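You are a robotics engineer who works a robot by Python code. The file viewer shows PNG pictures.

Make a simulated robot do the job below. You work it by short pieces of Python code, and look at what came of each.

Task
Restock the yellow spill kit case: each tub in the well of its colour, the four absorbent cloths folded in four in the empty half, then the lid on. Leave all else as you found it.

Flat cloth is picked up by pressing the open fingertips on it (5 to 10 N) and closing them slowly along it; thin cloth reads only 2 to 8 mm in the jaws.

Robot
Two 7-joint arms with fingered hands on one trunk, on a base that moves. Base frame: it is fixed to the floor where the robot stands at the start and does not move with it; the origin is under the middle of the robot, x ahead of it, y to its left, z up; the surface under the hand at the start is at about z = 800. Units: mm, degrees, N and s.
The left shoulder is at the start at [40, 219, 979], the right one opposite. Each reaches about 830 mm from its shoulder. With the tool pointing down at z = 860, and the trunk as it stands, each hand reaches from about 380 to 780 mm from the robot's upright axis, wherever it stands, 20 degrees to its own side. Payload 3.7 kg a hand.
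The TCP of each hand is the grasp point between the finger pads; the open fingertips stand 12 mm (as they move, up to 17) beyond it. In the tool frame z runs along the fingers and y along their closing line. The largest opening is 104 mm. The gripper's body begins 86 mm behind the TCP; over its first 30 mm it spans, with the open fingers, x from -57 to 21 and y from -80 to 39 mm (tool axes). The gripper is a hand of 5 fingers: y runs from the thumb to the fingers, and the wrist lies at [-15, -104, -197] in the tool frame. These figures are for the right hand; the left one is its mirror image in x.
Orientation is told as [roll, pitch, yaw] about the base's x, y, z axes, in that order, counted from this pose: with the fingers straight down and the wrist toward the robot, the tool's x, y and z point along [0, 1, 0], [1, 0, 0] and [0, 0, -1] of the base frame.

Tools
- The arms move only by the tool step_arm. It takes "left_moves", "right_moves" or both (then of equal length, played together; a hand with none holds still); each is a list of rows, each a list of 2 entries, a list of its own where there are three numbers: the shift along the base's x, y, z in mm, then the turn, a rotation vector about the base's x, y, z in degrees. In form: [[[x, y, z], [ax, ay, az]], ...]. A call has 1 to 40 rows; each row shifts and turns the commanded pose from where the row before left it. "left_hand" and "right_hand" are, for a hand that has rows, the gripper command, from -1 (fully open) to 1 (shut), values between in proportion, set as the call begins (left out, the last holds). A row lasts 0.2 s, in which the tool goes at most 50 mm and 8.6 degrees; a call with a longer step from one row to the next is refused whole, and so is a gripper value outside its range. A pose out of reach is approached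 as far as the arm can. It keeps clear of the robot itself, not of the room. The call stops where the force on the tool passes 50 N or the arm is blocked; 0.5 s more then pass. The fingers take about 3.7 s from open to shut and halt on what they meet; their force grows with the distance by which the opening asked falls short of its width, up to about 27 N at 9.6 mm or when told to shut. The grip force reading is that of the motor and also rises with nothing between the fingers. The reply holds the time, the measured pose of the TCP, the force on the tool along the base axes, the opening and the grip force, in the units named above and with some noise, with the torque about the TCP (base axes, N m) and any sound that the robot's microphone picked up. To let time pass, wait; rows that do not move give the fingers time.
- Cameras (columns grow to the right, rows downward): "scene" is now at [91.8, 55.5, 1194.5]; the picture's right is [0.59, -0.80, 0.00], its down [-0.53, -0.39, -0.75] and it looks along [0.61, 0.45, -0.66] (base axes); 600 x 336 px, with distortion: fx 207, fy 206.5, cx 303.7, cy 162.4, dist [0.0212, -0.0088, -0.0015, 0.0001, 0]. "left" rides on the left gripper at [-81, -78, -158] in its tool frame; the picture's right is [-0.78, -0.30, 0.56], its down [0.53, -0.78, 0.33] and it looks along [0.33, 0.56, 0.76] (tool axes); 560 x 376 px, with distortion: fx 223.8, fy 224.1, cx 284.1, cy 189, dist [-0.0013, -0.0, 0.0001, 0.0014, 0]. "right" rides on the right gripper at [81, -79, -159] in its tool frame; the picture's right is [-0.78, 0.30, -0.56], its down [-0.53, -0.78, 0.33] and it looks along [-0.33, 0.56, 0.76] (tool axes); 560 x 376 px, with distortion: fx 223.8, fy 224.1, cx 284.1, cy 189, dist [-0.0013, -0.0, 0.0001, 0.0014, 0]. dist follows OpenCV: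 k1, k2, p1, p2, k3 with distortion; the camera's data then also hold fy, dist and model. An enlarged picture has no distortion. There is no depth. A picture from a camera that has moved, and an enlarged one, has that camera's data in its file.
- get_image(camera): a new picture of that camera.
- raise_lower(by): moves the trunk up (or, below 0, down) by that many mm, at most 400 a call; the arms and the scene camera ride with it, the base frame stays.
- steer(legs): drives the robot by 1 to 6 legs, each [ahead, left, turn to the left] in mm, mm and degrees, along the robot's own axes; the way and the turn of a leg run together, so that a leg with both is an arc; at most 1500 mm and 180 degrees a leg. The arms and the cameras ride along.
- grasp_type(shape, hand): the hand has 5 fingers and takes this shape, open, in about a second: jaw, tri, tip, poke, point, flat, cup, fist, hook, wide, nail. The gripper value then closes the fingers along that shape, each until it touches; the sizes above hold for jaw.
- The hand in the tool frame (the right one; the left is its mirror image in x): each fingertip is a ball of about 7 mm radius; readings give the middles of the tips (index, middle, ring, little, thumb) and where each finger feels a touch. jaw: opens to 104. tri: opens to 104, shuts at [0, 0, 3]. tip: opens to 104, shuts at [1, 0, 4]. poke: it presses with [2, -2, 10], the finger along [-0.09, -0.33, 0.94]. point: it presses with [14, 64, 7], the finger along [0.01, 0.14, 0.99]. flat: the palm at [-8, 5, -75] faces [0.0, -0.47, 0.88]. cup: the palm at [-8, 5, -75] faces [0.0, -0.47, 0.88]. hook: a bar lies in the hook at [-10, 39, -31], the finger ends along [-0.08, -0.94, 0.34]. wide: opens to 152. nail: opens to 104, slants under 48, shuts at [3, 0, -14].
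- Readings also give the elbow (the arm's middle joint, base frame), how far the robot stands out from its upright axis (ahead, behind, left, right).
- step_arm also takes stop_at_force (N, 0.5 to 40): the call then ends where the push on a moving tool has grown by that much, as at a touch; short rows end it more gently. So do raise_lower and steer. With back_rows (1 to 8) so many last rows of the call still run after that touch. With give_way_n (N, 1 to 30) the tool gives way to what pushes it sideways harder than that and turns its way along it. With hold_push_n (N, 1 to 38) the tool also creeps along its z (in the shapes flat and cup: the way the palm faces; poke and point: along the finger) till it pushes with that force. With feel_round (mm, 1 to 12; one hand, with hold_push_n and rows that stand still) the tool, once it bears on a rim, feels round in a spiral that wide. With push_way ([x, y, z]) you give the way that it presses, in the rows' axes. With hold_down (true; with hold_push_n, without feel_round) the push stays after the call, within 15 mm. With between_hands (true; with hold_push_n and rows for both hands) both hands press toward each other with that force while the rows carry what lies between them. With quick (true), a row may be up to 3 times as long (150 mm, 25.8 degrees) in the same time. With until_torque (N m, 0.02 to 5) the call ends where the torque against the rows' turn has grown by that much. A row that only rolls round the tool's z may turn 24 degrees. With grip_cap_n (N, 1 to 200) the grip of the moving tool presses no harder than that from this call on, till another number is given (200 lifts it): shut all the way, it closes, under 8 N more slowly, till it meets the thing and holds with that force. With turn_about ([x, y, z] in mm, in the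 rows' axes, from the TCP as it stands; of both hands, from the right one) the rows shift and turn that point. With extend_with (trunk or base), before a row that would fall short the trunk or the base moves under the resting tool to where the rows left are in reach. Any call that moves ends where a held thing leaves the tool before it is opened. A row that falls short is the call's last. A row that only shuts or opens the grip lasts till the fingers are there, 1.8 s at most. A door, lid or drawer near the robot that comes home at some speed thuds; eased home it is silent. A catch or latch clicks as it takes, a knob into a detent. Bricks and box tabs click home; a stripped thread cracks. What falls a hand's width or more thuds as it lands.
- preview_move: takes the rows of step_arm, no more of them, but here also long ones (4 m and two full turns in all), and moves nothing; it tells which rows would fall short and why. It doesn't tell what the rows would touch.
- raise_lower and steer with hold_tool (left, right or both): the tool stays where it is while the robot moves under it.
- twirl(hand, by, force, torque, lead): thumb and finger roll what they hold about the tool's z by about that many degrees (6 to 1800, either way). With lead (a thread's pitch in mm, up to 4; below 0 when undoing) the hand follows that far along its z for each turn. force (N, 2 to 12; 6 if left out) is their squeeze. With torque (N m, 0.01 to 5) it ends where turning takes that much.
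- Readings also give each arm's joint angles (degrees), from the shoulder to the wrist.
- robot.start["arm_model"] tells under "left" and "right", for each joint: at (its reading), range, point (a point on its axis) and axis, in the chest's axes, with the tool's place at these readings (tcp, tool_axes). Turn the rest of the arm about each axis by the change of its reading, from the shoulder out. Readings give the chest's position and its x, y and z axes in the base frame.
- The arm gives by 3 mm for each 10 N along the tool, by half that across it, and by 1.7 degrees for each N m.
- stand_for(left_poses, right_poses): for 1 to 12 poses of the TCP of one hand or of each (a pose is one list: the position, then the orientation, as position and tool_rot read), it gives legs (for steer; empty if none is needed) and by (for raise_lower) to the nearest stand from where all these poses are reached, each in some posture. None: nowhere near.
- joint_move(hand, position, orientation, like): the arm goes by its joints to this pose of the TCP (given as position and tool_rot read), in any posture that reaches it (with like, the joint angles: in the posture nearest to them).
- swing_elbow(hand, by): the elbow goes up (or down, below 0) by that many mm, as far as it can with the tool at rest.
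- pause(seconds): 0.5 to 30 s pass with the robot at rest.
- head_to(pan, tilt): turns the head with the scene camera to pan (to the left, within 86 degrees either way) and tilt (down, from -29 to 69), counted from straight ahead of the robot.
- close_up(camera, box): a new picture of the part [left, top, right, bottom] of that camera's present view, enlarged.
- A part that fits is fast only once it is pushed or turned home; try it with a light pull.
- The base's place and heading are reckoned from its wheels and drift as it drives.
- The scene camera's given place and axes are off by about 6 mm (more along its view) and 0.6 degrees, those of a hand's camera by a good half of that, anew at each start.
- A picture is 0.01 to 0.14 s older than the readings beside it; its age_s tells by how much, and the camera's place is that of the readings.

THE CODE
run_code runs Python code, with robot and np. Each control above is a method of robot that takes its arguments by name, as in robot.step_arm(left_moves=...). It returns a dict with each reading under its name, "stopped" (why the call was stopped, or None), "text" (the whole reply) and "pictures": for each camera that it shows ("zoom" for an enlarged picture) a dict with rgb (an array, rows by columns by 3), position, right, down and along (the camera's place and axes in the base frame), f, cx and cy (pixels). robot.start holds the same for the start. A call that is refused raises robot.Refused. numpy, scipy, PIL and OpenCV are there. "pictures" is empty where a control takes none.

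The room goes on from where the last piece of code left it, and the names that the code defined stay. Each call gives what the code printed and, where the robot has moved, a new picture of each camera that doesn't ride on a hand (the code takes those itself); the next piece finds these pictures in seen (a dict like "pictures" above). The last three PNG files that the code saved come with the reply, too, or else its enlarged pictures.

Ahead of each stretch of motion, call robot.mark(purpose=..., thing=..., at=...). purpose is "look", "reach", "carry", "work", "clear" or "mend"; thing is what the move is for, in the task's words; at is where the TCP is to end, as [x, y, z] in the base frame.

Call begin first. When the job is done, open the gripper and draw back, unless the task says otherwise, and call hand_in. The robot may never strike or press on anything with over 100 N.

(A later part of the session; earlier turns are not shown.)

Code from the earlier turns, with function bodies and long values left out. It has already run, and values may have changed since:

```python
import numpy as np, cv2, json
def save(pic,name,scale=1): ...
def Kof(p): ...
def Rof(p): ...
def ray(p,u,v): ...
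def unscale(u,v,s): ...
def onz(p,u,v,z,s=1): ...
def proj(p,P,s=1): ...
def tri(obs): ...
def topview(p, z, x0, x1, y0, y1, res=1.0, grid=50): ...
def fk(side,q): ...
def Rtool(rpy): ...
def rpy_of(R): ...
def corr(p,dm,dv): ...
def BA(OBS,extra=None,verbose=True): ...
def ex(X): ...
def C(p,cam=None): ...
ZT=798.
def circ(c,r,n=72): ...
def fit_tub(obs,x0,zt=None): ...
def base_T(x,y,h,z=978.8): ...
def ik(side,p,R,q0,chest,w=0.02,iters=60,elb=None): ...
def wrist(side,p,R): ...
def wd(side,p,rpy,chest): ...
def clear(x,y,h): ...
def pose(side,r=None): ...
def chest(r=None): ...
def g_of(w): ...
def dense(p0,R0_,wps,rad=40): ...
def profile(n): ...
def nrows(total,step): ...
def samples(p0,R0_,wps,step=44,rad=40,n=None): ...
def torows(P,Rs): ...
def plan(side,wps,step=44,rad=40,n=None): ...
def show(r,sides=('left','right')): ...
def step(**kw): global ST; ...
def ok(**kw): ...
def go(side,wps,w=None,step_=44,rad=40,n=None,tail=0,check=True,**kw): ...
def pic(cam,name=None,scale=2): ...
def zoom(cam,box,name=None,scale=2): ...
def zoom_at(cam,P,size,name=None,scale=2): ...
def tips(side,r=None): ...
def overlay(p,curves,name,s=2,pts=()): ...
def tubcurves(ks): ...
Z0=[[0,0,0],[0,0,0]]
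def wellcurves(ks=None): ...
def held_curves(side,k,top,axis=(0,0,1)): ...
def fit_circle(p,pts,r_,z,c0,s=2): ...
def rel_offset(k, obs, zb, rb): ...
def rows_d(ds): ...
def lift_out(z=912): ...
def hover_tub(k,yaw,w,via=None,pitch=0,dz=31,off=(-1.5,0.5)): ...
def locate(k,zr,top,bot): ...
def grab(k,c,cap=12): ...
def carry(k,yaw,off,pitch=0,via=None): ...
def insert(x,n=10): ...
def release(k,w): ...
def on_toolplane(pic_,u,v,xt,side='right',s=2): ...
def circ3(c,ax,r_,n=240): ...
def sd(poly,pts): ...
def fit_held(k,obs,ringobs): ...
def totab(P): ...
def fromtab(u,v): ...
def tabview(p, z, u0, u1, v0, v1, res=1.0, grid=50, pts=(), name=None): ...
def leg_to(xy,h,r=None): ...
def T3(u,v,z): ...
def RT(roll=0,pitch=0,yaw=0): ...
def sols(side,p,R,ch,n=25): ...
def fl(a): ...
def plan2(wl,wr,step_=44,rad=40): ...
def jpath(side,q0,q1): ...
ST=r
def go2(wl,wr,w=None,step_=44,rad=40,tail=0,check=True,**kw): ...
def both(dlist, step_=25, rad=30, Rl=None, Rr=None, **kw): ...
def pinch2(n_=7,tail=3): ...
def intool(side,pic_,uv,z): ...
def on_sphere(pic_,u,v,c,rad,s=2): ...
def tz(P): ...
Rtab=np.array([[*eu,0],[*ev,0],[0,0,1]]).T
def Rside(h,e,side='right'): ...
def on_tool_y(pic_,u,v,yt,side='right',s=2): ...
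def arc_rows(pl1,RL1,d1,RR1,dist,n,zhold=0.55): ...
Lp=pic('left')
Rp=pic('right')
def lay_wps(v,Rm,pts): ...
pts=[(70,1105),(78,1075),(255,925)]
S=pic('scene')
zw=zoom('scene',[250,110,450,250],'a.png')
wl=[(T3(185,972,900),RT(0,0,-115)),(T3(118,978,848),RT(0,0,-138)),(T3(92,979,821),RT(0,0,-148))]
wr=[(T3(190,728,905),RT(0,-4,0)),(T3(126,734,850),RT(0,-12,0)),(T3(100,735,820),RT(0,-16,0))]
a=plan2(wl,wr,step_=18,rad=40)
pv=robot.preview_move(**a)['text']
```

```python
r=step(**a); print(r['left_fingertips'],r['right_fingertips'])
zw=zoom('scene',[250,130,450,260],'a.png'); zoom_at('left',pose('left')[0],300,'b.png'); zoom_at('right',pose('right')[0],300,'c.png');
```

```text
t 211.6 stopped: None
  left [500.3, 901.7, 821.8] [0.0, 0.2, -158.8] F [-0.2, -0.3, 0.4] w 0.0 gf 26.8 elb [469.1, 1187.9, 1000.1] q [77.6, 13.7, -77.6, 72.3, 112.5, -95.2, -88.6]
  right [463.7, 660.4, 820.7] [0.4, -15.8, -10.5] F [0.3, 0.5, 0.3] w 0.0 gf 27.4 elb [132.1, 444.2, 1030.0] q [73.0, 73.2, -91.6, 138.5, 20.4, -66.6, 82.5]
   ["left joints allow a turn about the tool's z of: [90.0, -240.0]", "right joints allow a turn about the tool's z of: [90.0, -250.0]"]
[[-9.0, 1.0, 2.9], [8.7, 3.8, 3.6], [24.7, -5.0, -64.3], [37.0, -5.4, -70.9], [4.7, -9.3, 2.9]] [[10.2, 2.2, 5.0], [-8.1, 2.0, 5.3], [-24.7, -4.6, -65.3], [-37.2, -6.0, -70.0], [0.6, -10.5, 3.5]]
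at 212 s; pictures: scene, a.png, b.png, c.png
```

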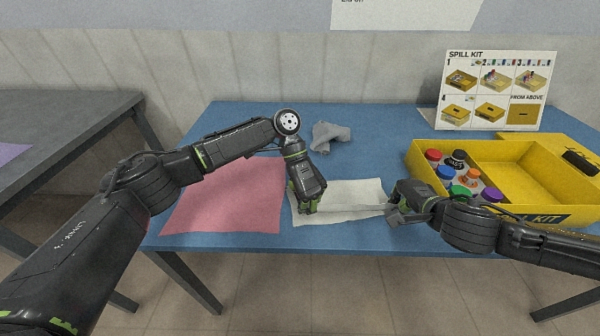

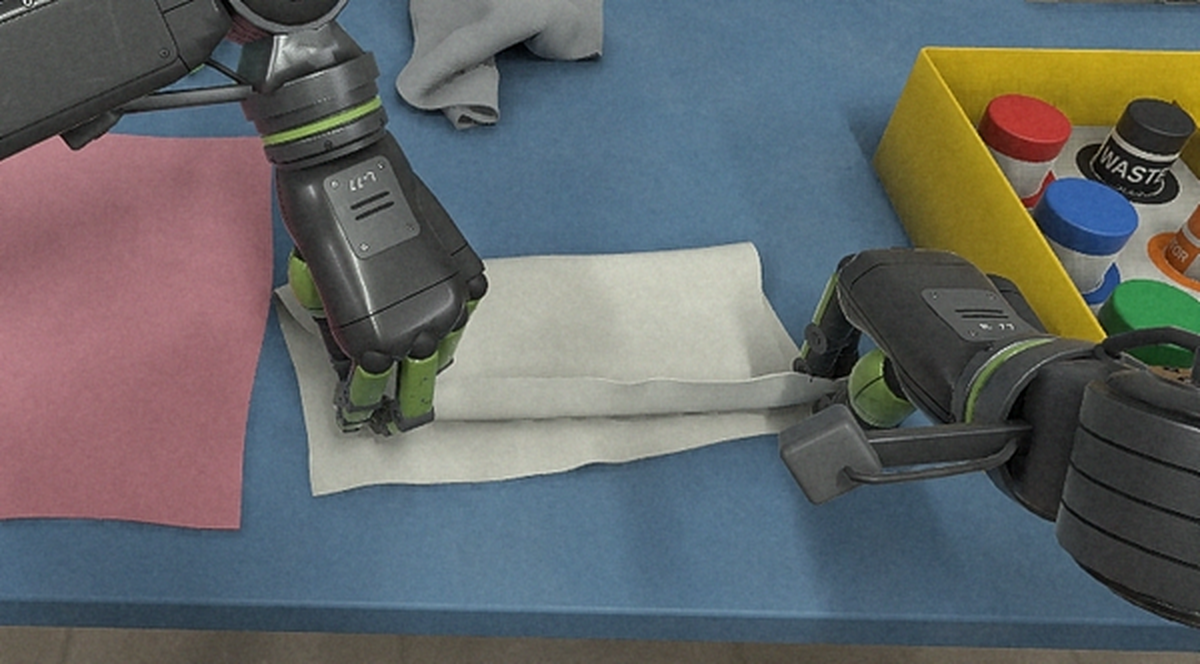

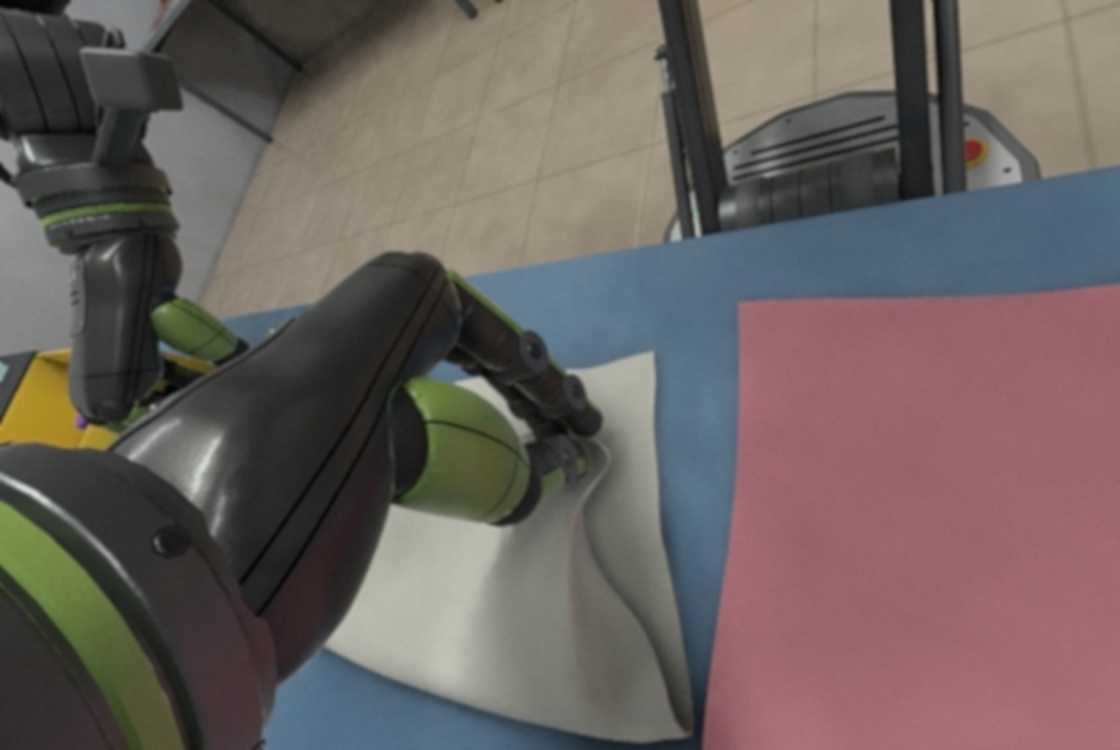

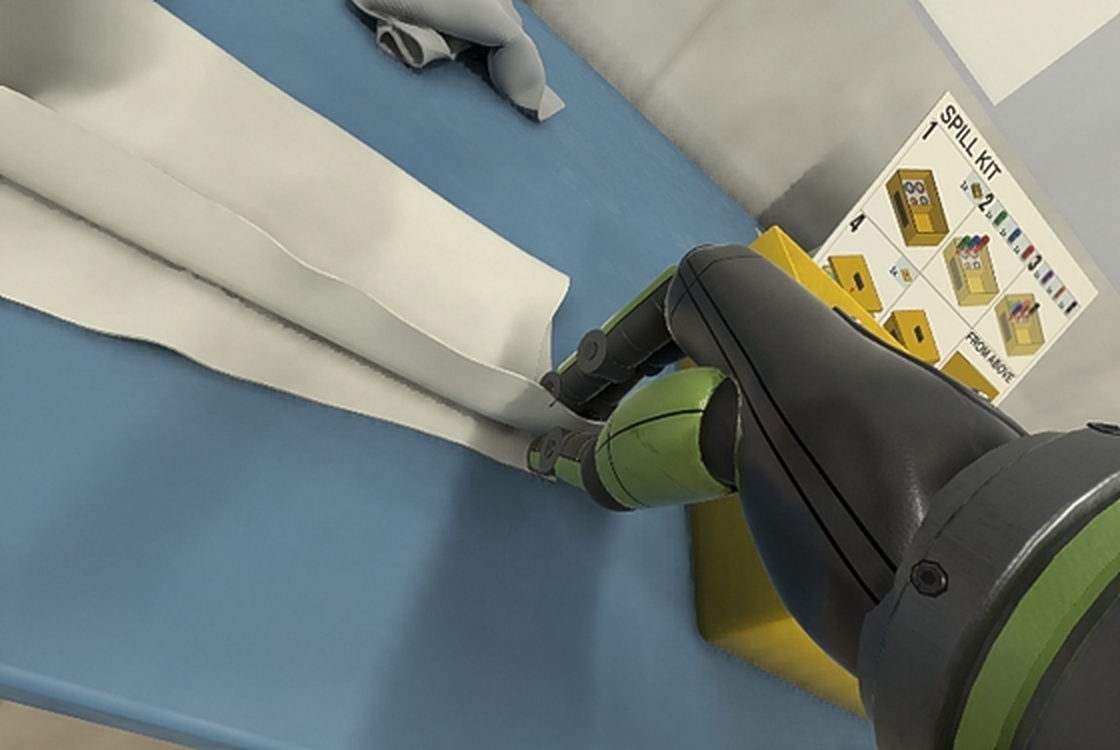

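```python
zr=zoom_at('right',pose('right')[0],300)
print('lower edge',[totab(onz(C(zw),u,v,800,2)).round() for u,v in [(313,495),(480,482),(600,462),(780,433)]])
print('lower edge R',[totab(onz(C(zr),u,v,800,2)).round() for u,v in [(0,297),(160,345),(380,423),(530,472)]])
print('spine',[totab(onz(C(zw),u,v,806,2)).round() for u,v in [(277,290),(490,258),(752,243)]])
def edge3d(pa,ptsa,pb,ptsb):
    out=[]; B=np.array(ptsb,float); t=np.linspace(0,len(B)-1,300); Bd=np.stack([np.interp(t,np.arange(len(B)),B[:,k]) for k in (0,1)],1)
    for u,v in ptsa:
        best=min(((tri([(C(pa),u,v,2),(C(pb),b[0],b[1],2)])) for b in Bd),key=lambda x:x[1][0]); out.append((tz(best[0]).round(),best[1][0]))
    return out
print(edge3d(zw,[(620,382),(700,381),(780,372)],zr,[(0,87),(130,167),(250,225),(300,268),(370,297),(450,350),(540,385)]))
zoom('scene',[330,185,400,225],'a.png');
```

```text
lower edge [array([  48., 1001.]), array([ 57., 918.]), array([ 70., 856.]), array([ 89., 758.])]
lower edge R [array([ 60., 894.]), array([ 68., 862.]), array([ 79., 798.]), array([ 92., 736.])]
spine [array([ 177., 1029.]), array([205., 902.]), array([221., 741.])]
[(array([107., 842., 817.]), 0.0), (array([102., 803., 826.]), 0.0), (array([106., 762., 830.]), 0.1)]
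at 212 s; pictures: a.png
```

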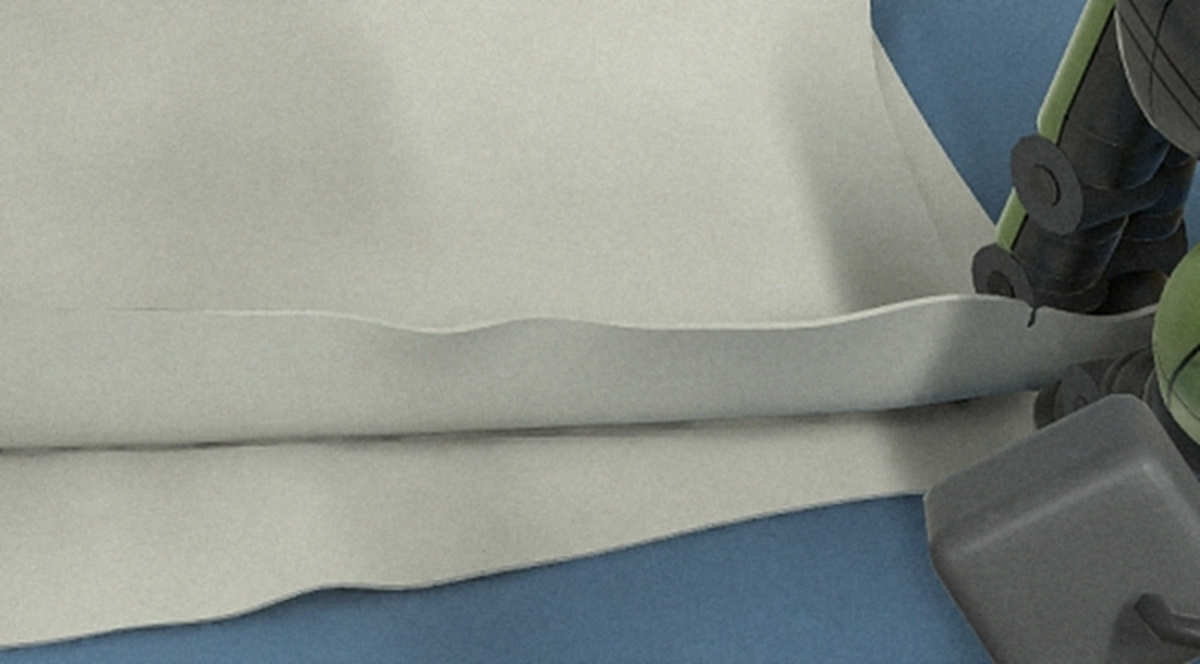

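```python
robot.mark(purpose="clear",thing="white absorbent cloth",at=fl(T3(90,855,900)))
r=step(left_moves=[Z0],right_moves=[Z0],left_hand=g_of(16),right_hand=g_of(16))
r=go2([(T3(70,984,819),RT(0,0,-148)),(T3(45,988,822),RT(0,0,-148)),(T3(45,1010,870),RT(0,0,-135)),(T3(90,1090,930),RT(0,0,-90))],
      [(T3(80,735,817),RT(0,-8,0)),(T3(52,733,819),RT(0,2,0)),(T3(55,725,870),RT(0,4,0)),(T3(110,700,940),RT(0,0,15))],step_=24,rad=12)
zw=zoom('scene',[270,150,430,250],'a.png'); tabview(C(zw),ZT+4,0,270,670,1070,0.4,25,name='b.png'); pic('left','c.png');
```

```text
t 213.3 stopped: None
  left [500.5, 902.0, 821.9] [0.0, 0.2, -158.8] F [-0.1, 0.4, 0.2] w 18.1 gf 0.0 elb [469.1, 1187.9, 1000.1] q [77.6, 13.7, -77.6, 72.3, 112.6, -95.2, -88.5]
  right [463.9, 660.2, 820.8] [0.4, -15.8, -10.5] F [0.4, 0.2, 0.7] w 17.3 gf 0.1 elb [132.1, 444.2, 1030.0] q [73.0, 73.2, -91.6, 138.4, 20.4, -66.6, 82.5]
   ["left joints allow a turn about the tool's z of: [90.0, -240.0]", "right joints allow a turn about the tool's z of: [90.0, -250.0]"]
t 217.4 stopped: None
  left [521.3, 1010.4, 929.1] [0.0, 0.2, -100.6] F [-0.3, 0.1, 0.1] w 18.1 gf 0.1 elb [423.0, 1361.1, 1047.1] q [84.6, 46.7, -70.4, 103.6, 110.4, -75.2, -33.9]
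  right [467.3, 624.1, 939.7] [-0.3, -0.1, 3.9] F [0.4, -0.1, 0.1] w 17.0 gf 0.2 elb [127.1, 440.9, 1072.9] q [94.3, 74.9, -79.0, 122.5, 77.7, -71.6, 35.8]
   ["left joints allow a turn about the tool's z of: [140.0, -220.0]", "right joints allow a turn about the tool's z of: [150.0, -190.0]"]
at 217 s; pictures: scene, a.png, b.png, c.png
```

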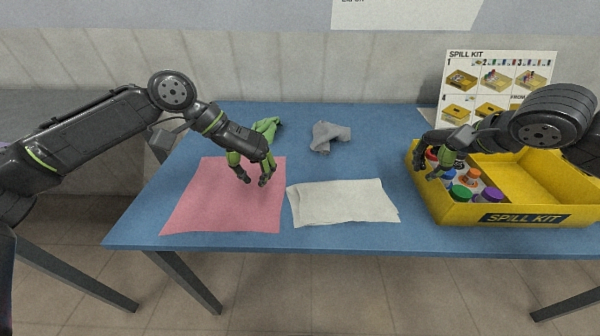

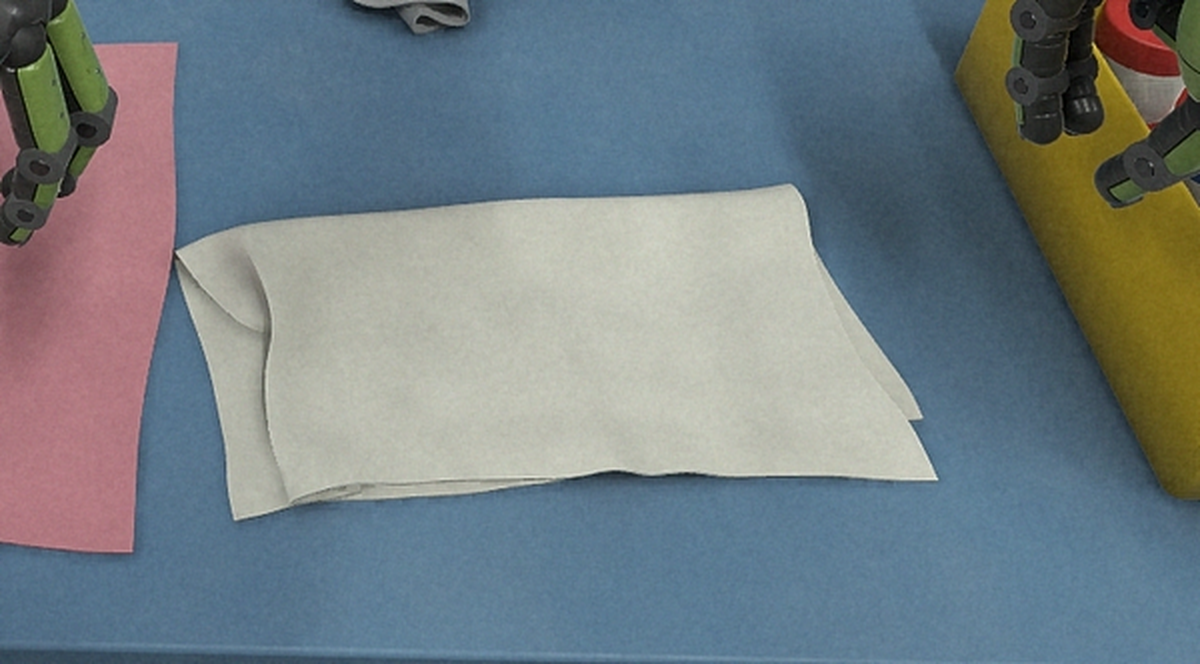

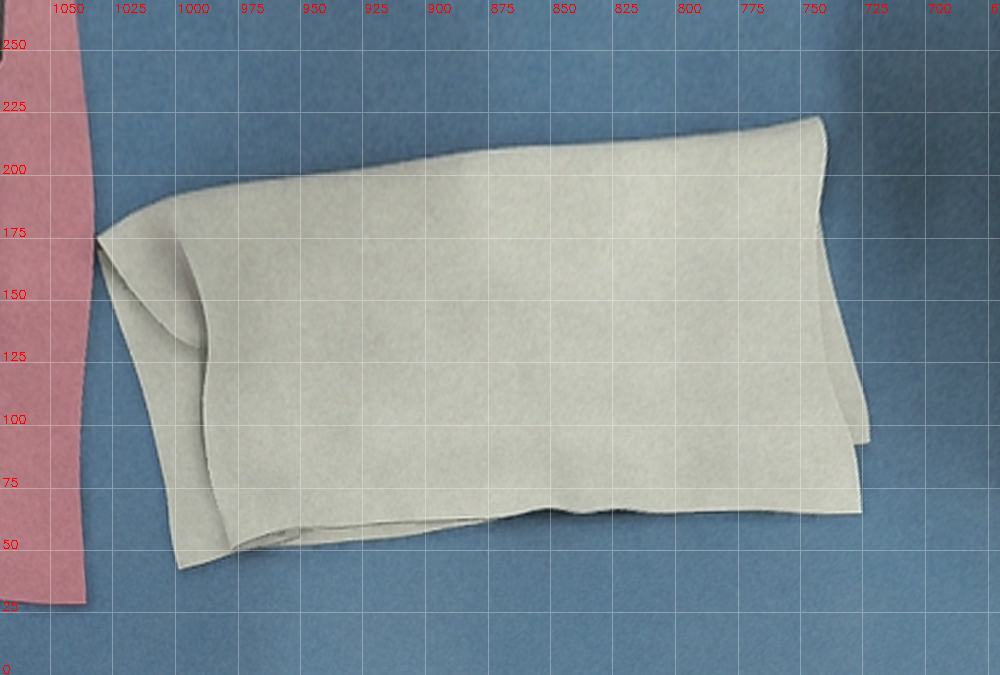

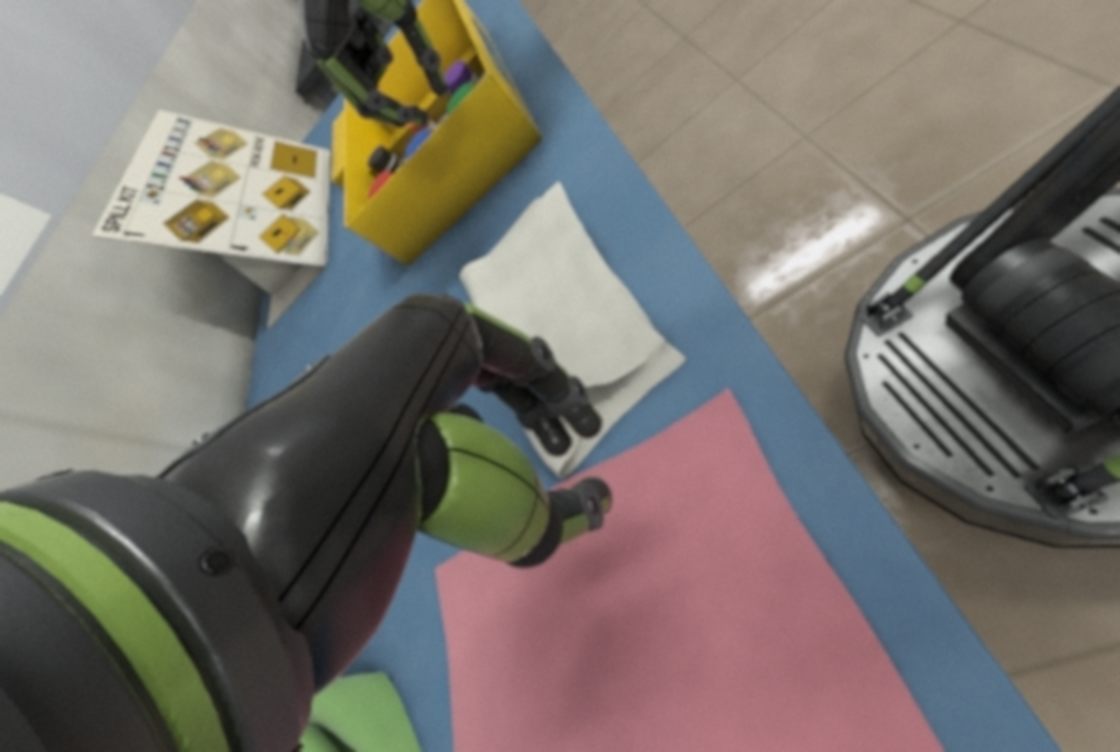

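```python
def f2_plan(Pn,Pf,h,zh=828,rl=0):
    wl=[(T3(Pn[0]-5,Pn[1]+25,885),RT(rl,0,h-180)),(T3(*Pn,zh),RT(rl,0,h-180))]
    wr=[(T3(Pf[0]+10,Pf[1]-10,895),RT(rl,0,h)),(T3(*Pf,zh),RT(rl,0,h))]
    return wl,wr
for Pn,Pf in [((106,763),(198,773)),((104,763),(202,773))]:
    wl,wr=f2_plan(Pn,Pf,96.5)
    a=plan2(wl,wr,step_=36,rad=25); print(len(a['left_moves']),robot.preview_move(**a)['text'])
```

```text
17 every row is in reach
left fingertips at the last pose, as now bent (base frame): [[464.0, 671.0, 824.0], [482.0, 670.0, 824.0], [500.0, 691.0, 883.0], [511.0, 691.0, 890.0], [476.0, 702.0, 825.0]]
right fingertips at the last pose, as now bent (base frame): [[560.0, 693.0, 824.0], [577.0, 693.0, 824.0], [591.0, 668.0, 884.0], [602.0, 667.0, 890.0], [566.0, 661.0, 825.0]]
17 every row is in reach
left fingertips at the last pose, as now bent (base frame): [[463.0, 672.0, 824.0], [481.0, 671.0, 824.0], [498.0, 692.0, 883.0], [509.0, 692.0, 890.0], [474.0, 703.0, 825.0]]
right fingertips at the last pose, as now bent (base frame): [[564.0, 693.0, 824.0], [581.0, 692.0, 824.0], [595.0, 668.0, 884.0], [606.0, 666.0, 890.0], [570.0, 661.0, 825.0]]
at 217 s; pictures: scene
```

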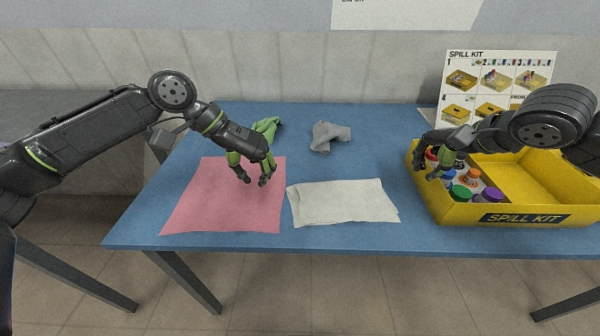

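```python
robot.mark(purpose="reach",thing="white absorbent cloth: end for the second fold",at=fl(T3(150,773,813)))
wl,wr=f2_plan((104,768),(199,778),96.5)
r=go2(wl,wr,w=42,step_=36,rad=25)
zw=zoom('scene',[270,110,470,250],'a.png'); zl=zoom_at('left',pose('left')[0],220,'b.png'); zr=zoom_at('right',pose('right')[0],220,'c.png')
```

```text
t 221.3 stopped: None
  left [472.9, 691.4, 828.6] [0.0, 0.1, -94.7] F [-0.1, 0.2, 0.1] w 42.4 gf 0.1 elb [456.1, 1087.0, 1021.0] q [82.2, -4.6, -86.0, 72.1, 87.1, -55.4, -10.0]
  right [569.6, 682.8, 827.6] [-0.1, -0.2, 85.8] F [0.5, -0.3, 0.2] w 41.6 gf 0.0 elb [288.1, 518.1, 1020.9] q [79.8, 41.8, -78.3, 68.8, 116.2, -79.3, -72.8]
   ["left joints allow a turn about the tool's z of: [40.0, -90.0]", "right joints allow a turn about the tool's z of: [100.0, -100.0]"]
at 221 s; pictures: scene, a.png, b.png, c.png
```

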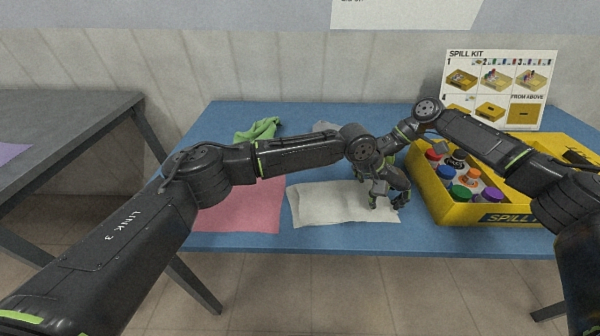

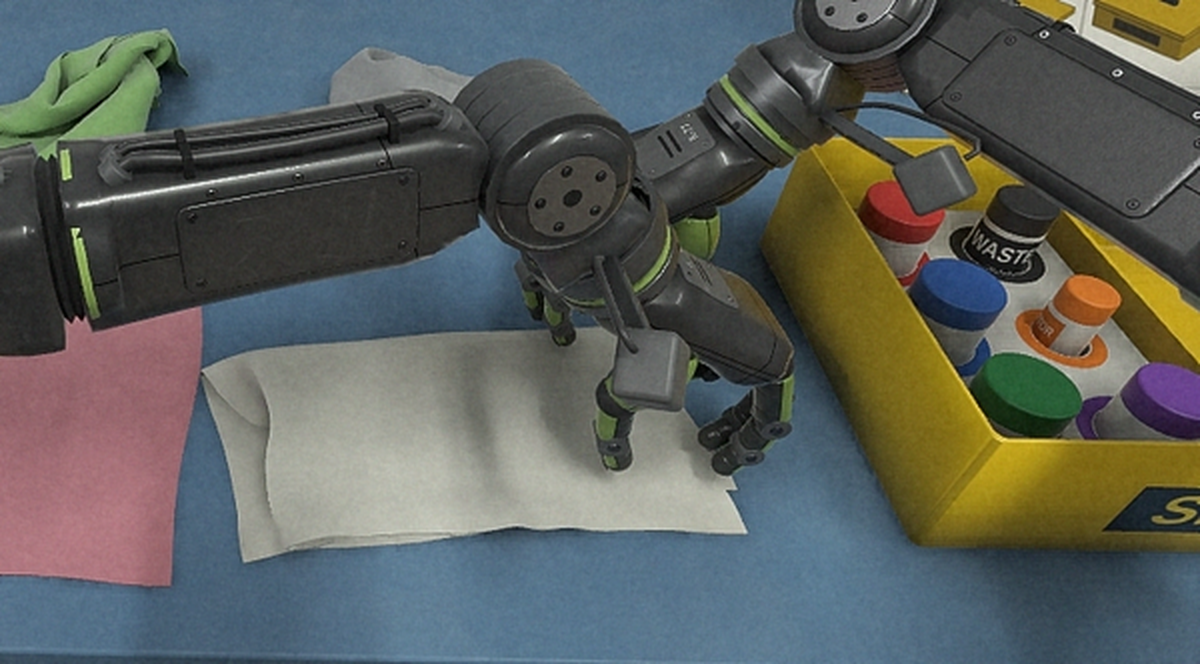

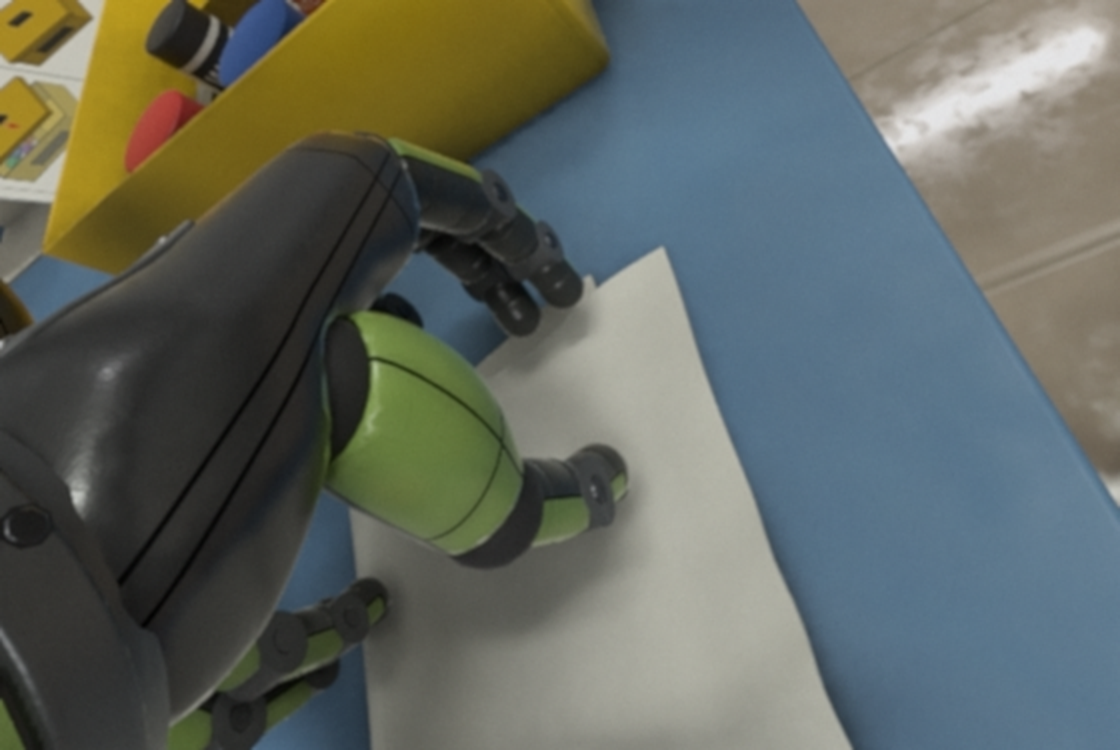

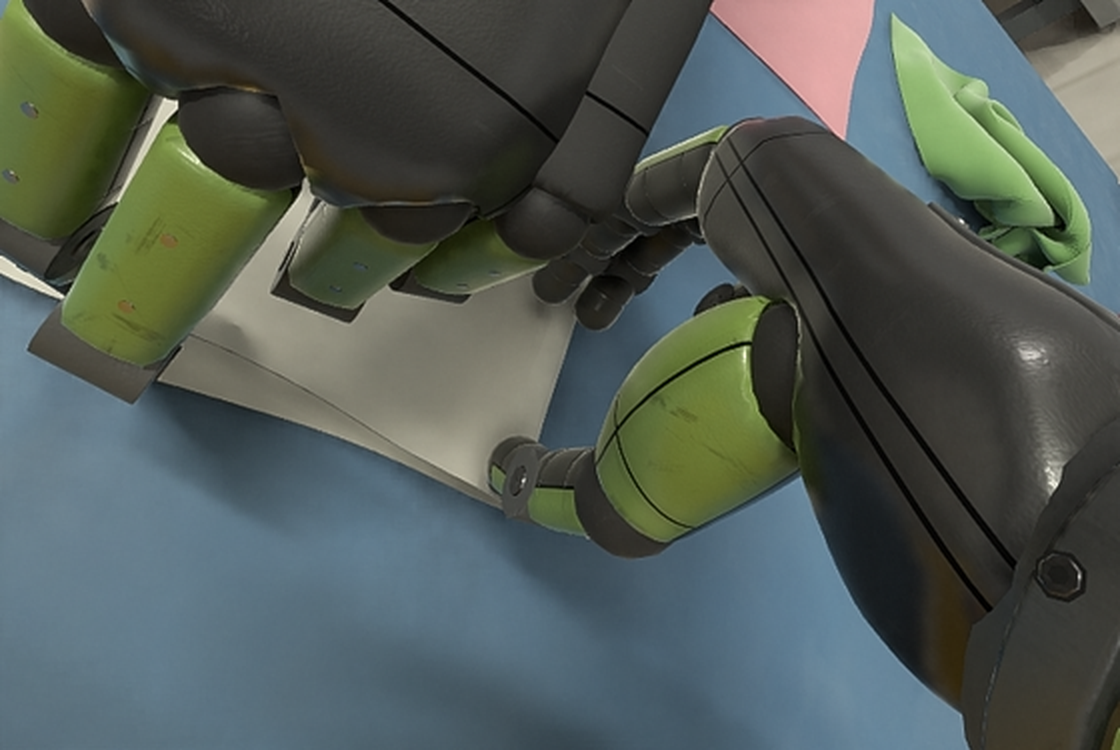

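```python
print('L',intool('left',zl,[(592,277),(598,287),(480,365),(664,246),(760,510)],803))
print('R',intool('right',zr,[(495,505),(400,445),(300,425)],803), intool('right',zr,[(575,320),(540,435)],809))
print(ST['left_fingertips'],ST['right_fingertips'])
```

```text
L [[-10.5  38.9  25.5]
 [-11.1  34.2  25.5]
 [ 43.6  33.8  25.5]
 [-37.9  33.6  25.5]
 [-28.7 -50.1  25.7]]
R [[ -5.3 -34.9  24.5]
 [ 28.6 -32.   24.4]
 [ 55.1 -38.9  24.4]] [[ -7.4  30.   18.7]
 [ -8.8 -11.9  18.6]]
[[-9.2, 27.9, 3.6], [9.4, 28.2, 3.5], [24.9, -7.2, -55.4], [36.1, -8.5, -62.4], [0.1, -28.6, 2.9]] [[8.1, 28.1, 4.7], [-8.3, 27.8, 4.4], [-24.5, -7.1, -56.4], [-36.4, -7.9, -62.4], [0.2, -29.1, 2.7]]
at 221 s; pictures: none, as the robot has not moved
```

```python
robot.mark(purpose="work",thing="white absorbent cloth: second fold",at=fl(T3(150,773,813)))
def tb(du,dv,dz): return Rtab@np.array([du,dv,dz],float)
r=step(left_moves=rows_d([tb(0,3,-6),tb(0,0,-5)])+[Z0]*4,right_moves=rows_d([tb(-3,3,-6),tb(0,0,-6)])+[Z0]*4,hold_push_n=8)
r=step(left_moves=[Z0]*4,right_moves=[Z0]*4,left_hand=1,right_hand=1,hold_push_n=8)
def gaps():
    out={}
    for s in ('left','right'):
        f=np.array(ST[s+'_fingertips']); out[s]=(round((f[0,1]+f[1,1])/2-f[4,1],1),ST[s+'_finger_force'],f[[0,1,4]].tolist())
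    print(out); return out
gaps()
zw=zoom('scene',[320,150,440,235],'a.png'); zl=zoom_at('left',pose('left')[0],200,'b.png'); zr=zoom_at('right',pose('right')[0],200,'c.png')
```

```text
t 223.0 stopped: None
  left [473.7, 694.3, 811.1] [0.1, 0.0, -94.2] F [0.1, 1.0, 9.3] w 42.4 gf 0.2 elb [455.0, 1089.0, 1010.0] q [80.3, -4.3, -86.8, 71.9, 85.6, -54.0, -10.1]
  right [566.8, 686.4, 810.7] [-0.2, 0.0, 85.7] F [-0.9, -0.4, 8.9] w 41.9 gf 0.1 elb [286.1, 519.0, 1011.9] q [77.7, 41.8, -78.2, 69.3, 115.2, -77.5, -73.3]
   ["left joints allow a turn about the tool's z of: [40.0, -90.0]", "right joints allow a turn about the tool's z of: [100.0, -100.0]"]
t 226.1 stopped: None
  left [474.2, 693.1, 811.6] [0.0, -0.4, -94.1] F [0.3, -1.2, 8.4] w 0.0 gf 27.2 elb [455.0, 1090.1, 1008.8] q [80.1, -4.2, -86.7, 71.9, 85.6, -53.7, -10.3]
  right [566.8, 687.5, 810.7] [-0.2, -0.3, 85.7] F [0.1, 1.5, 8.3] w 0.0 gf 26.7 elb [285.9, 518.0, 1012.1] q [77.6, 41.8, -78.1, 69.4, 115.4, -77.5, -73.3]
   ["left joints allow a turn about the tool's z of: [40.0, -90.0]", "right joints allow a turn about the tool's z of: [100.0, -100.0]"]
{'left': (np.float64(14.6), 27.2, [[-9.1, 4.9, 5.2], [8.0, 5.2, 4.4], [0.8, -9.6, 3.7]]), 'right': (np.float64(14.0), 26.7, [[9.8, 1.0, 4.1], [-7.8, 3.2, 4.1], [-1.3, -11.9, 3.0]])}
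at 226 s; pictures: scene, a.png, b.png, c.png
```

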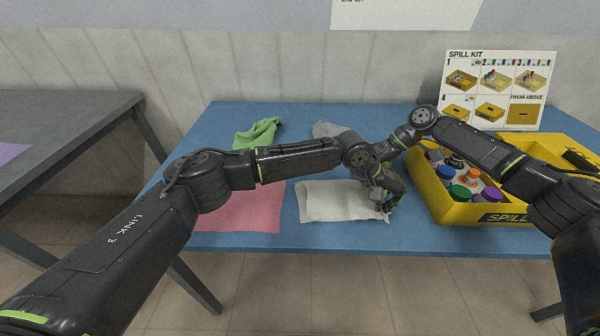

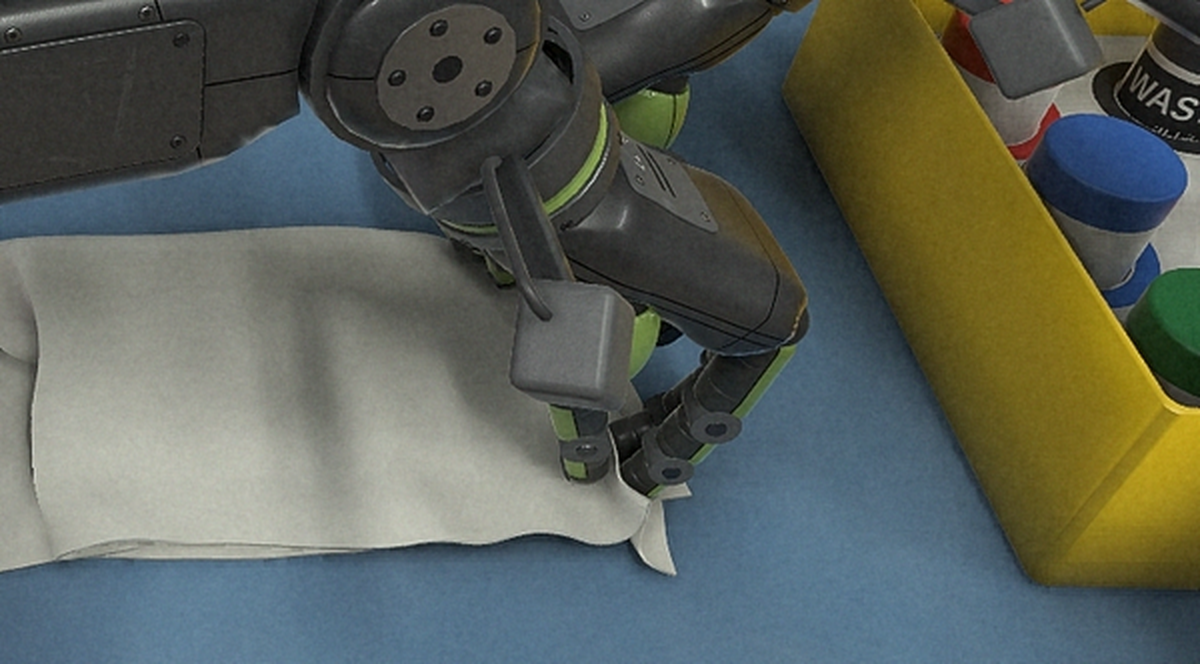

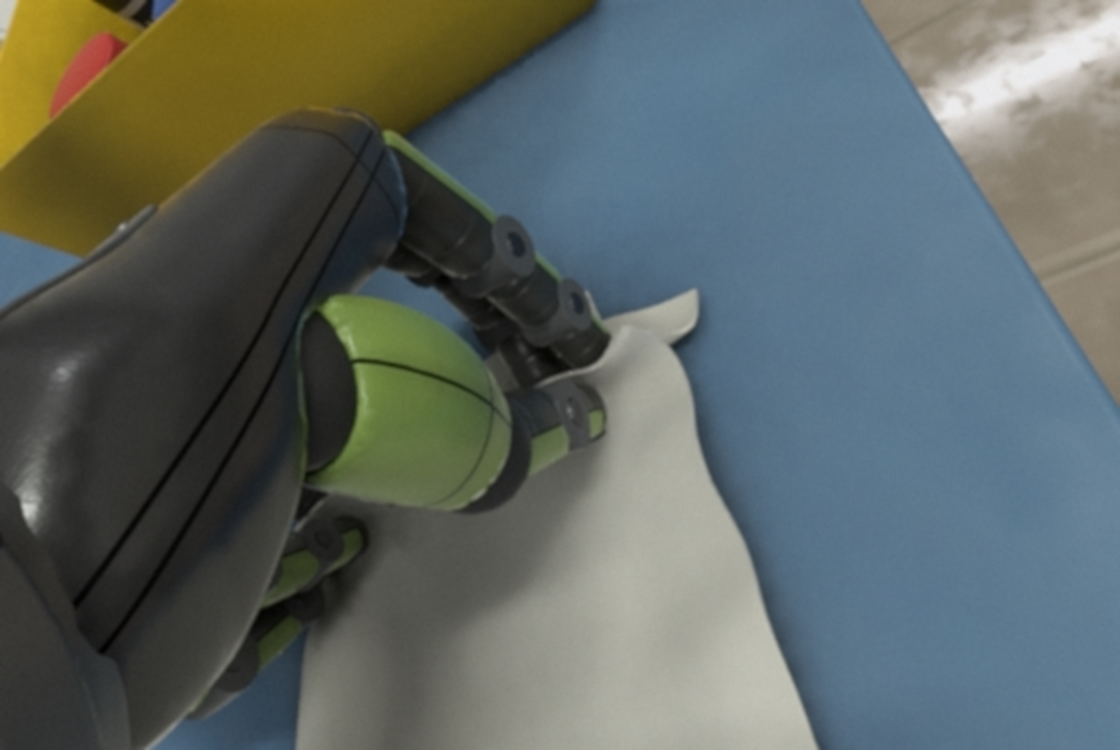

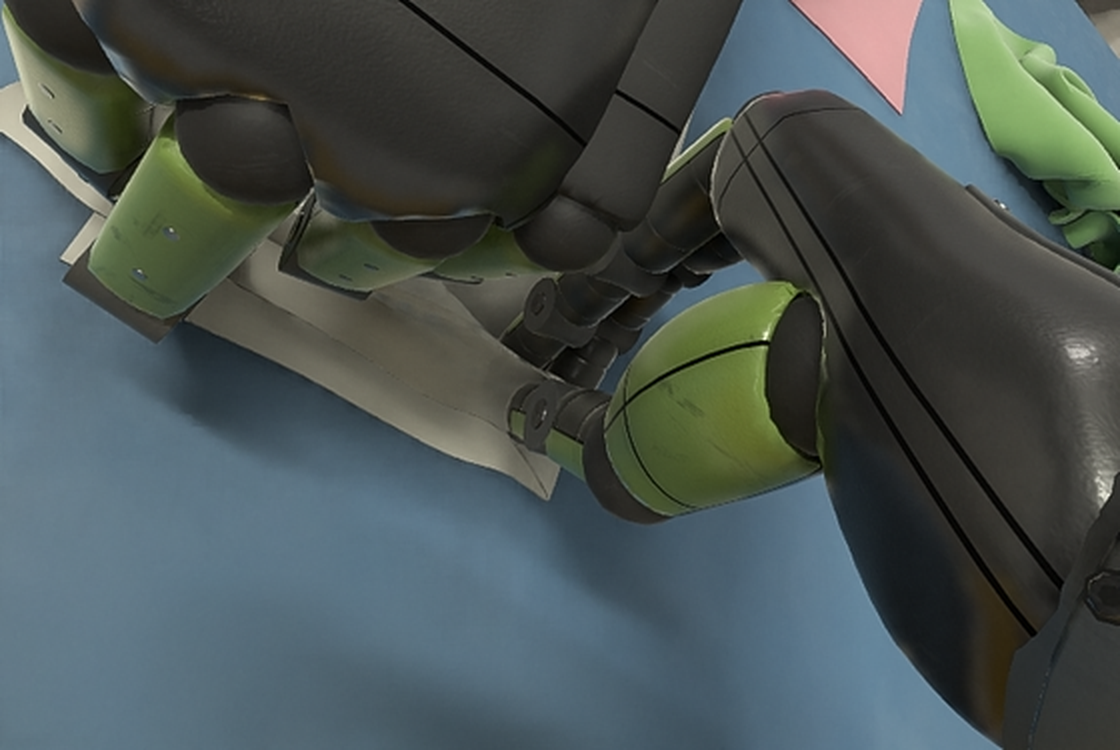

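```python
r=both([(0,8,65)],step_=16); gaps()
zw=zoom('scene',[300,130,450,235],'a.png'); zl=zoom_at('left',pose('left')[0],260,'b.png'); zr=zoom_at('right',pose('right')[0],260,'c.png')
```

```text
t 227.8 stopped: None
  left [475.6, 702.5, 871.5] [-0.1, 0.0, -94.1] F [0.6, 0.0, 0.0] w 0.0 gf 27.1 elb [462.9, 1098.9, 1055.1] q [88.5, -2.3, -86.3, 75.2, 92.3, -56.4, -7.9]
  right [568.4, 694.0, 871.3] [-0.1, -0.2, 85.8] F [-0.7, 0.0, 0.2] w 0.0 gf 27.2 elb [291.0, 519.1, 1037.0] q [83.1, 41.6, -76.0, 71.0, 116.2, -82.5, -67.8]
   ["left joints allow a turn about the tool's z of: [50.0, -100.0]", "right joints allow a turn about the tool's z of: [100.0, -100.0]"]
{'left': (np.float64(14.6), 27.1, [[-9.1, 4.9, 5.2], [8.0, 5.2, 4.4], [0.8, -9.6, 3.7]]), 'right': (np.float64(13.2), 27.2, [[9.5, 0.9, 4.3], [-7.6, 2.6, 4.7], [-1.0, -11.5, 3.2]])}
at 228 s; pictures: scene, a.png, b.png, c.png
```

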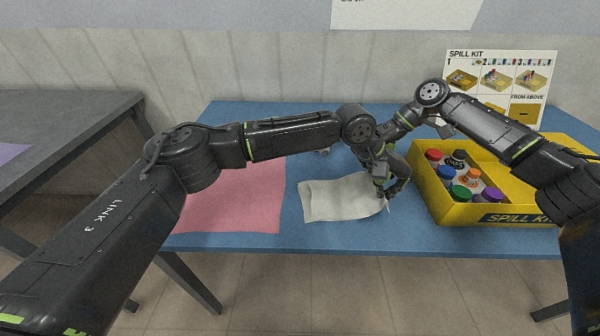

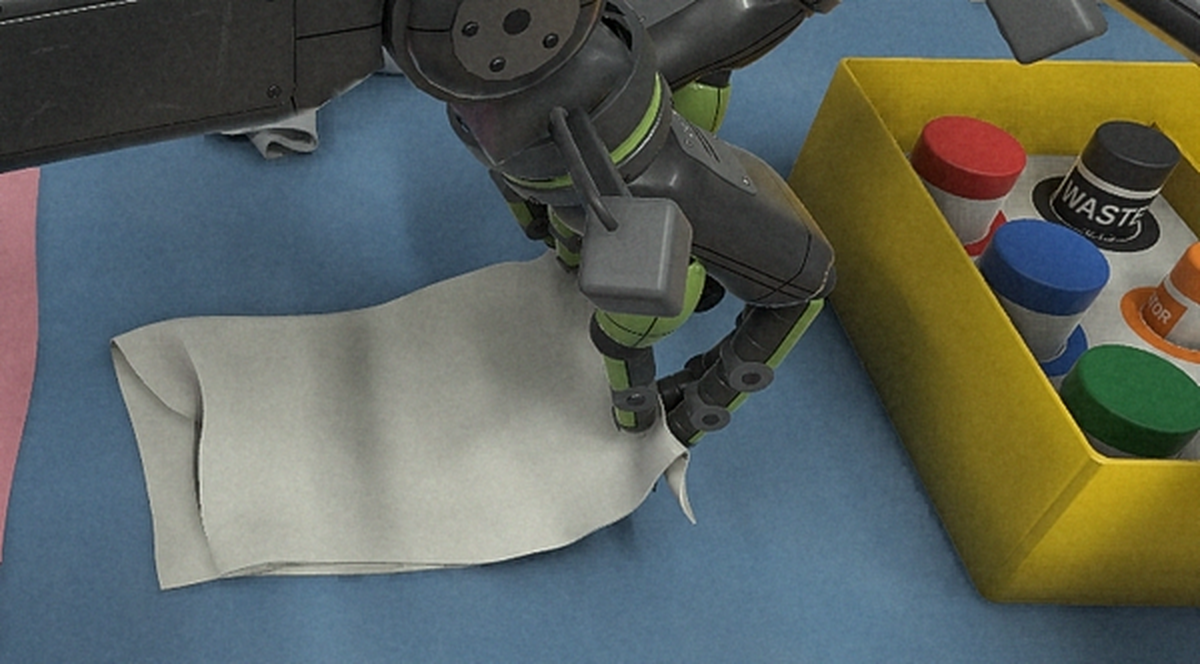

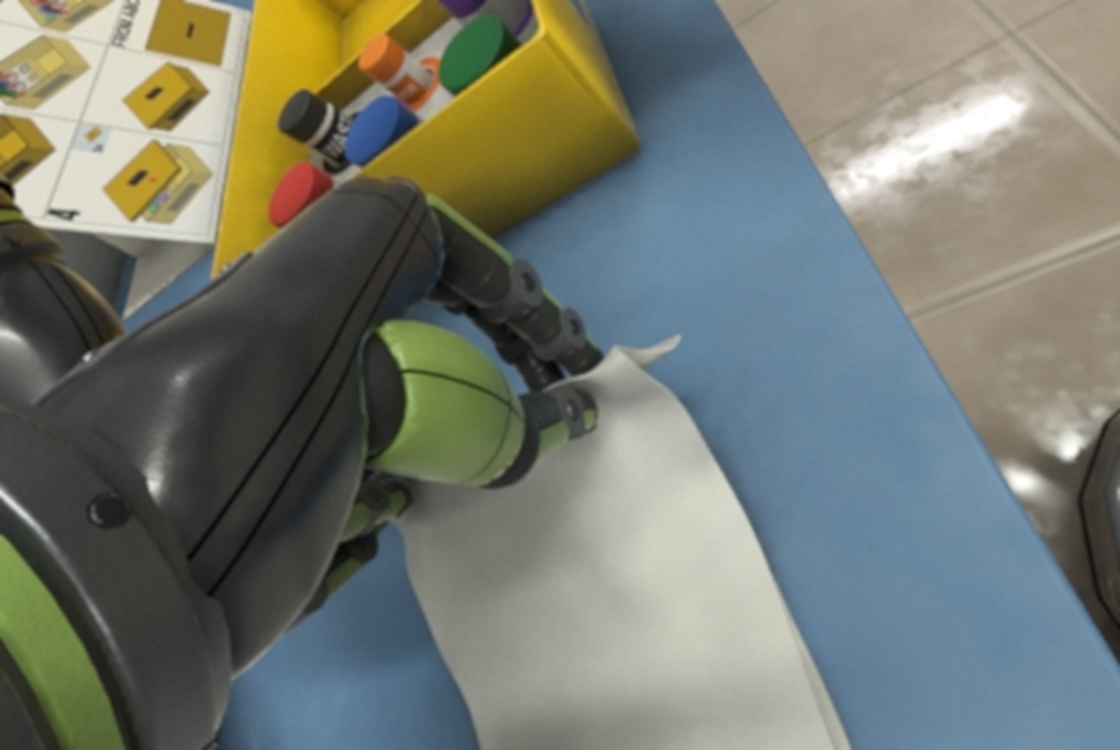

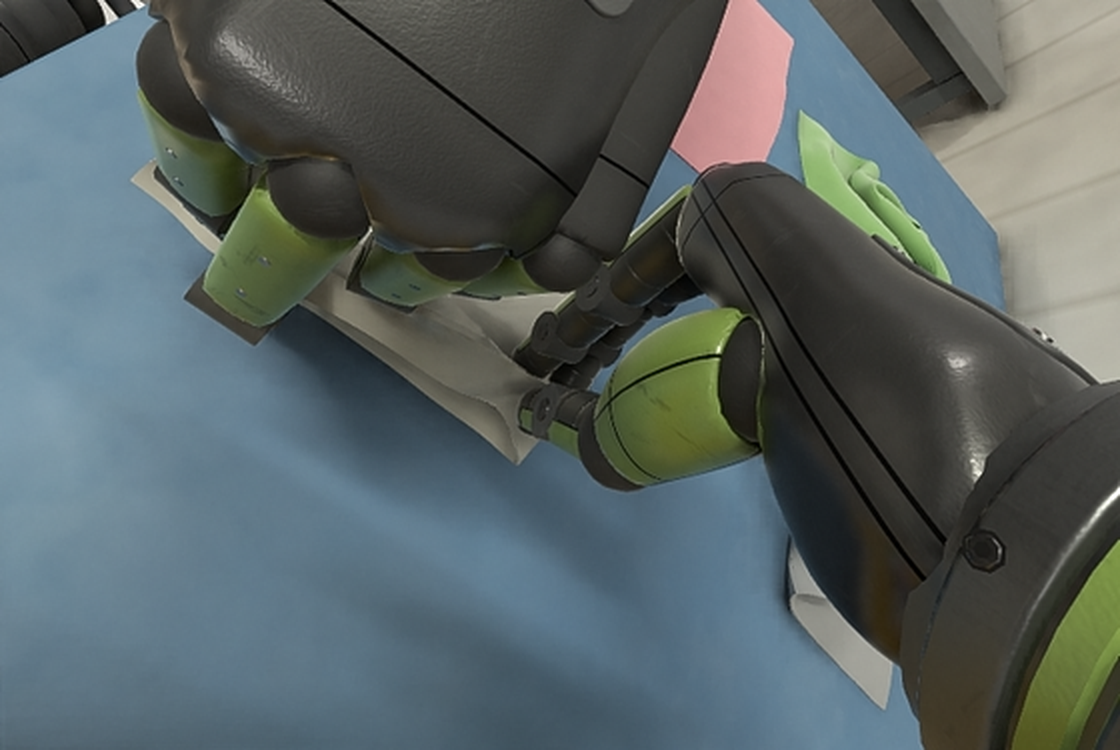

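```python
robot.mark(purpose="carry",thing="white absorbent cloth",at=fl(T3(190,320,842)))
r=robot.raise_lower(by=85); ST=r; show(r); print(r['chest position'])
r=go2([(T3(125,810,1080),RT(0,0,-86)),(T3(140,830,1178),RT(0,0,-90))],[(T3(217,816,1080),RT(0,0,94)),(T3(232,830,1178),RT(0,0,90))],step_=26); gaps()
S=pic('scene','a.png'); zl=pic('left','b.png'); zr=pic('right','c.png')
```

```text
t 229.4 stopped: None
  left [476.0, 701.6, 956.2] [-0.1, 0.0, -94.1] F [0.4, 0.2, -0.1] w 0.0 gf 27.7 elb [462.0, 1098.1, 1139.0] q [88.0, -2.4, -86.0, 75.0, 91.7, -56.6, -8.0]
  right [568.9, 693.5, 955.3] [0.0, -0.2, 85.7] F [-0.7, -0.1, 0.2] w 0.0 gf 27.0 elb [289.8, 518.0, 1123.9] q [83.2, 41.7, -76.6, 71.1, 116.4, -82.1, -68.0]
[82.4, 975.5, 1148.1]
t 232.8 stopped: None
  left [519.9, 746.4, 1179.7] [0.3, -0.1, -100.9] F [-0.3, 0.2, -0.1] w 0.0 gf 27.3 elb [433.7, 1099.1, 1277.1] q [113.8, -3.2, -82.1, 51.5, 124.1, -77.0, -30.8]
  right [611.4, 728.6, 1179.1] [0.1, -0.1, 79.5] F [-0.1, 0.4, 0.1] w 0.0 gf 26.7 elb [342.0, 605.0, 1247.2] q [108.3, 22.1, -74.8, 40.1, 119.5, -100.8, -58.9]
   ["left joints allow a turn about the tool's z of: [20.0, -100.0]", "right joints allow a turn about the tool's z of: [90.0, -10.0]"]
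{'left': (np.float64(14.6), 27.3, [[-9.1, 4.9, 5.2], [8.0, 5.2, 4.4], [0.8, -9.6, 3.7]]), 'right': (np.float64(13.6), 26.7, [[9.5, 0.9, 4.3], [-7.6, 2.6, 4.7], [-1.0, -11.8, 3.0]])}
at 233 s; pictures: scene, a.png, b.png, c.png
```

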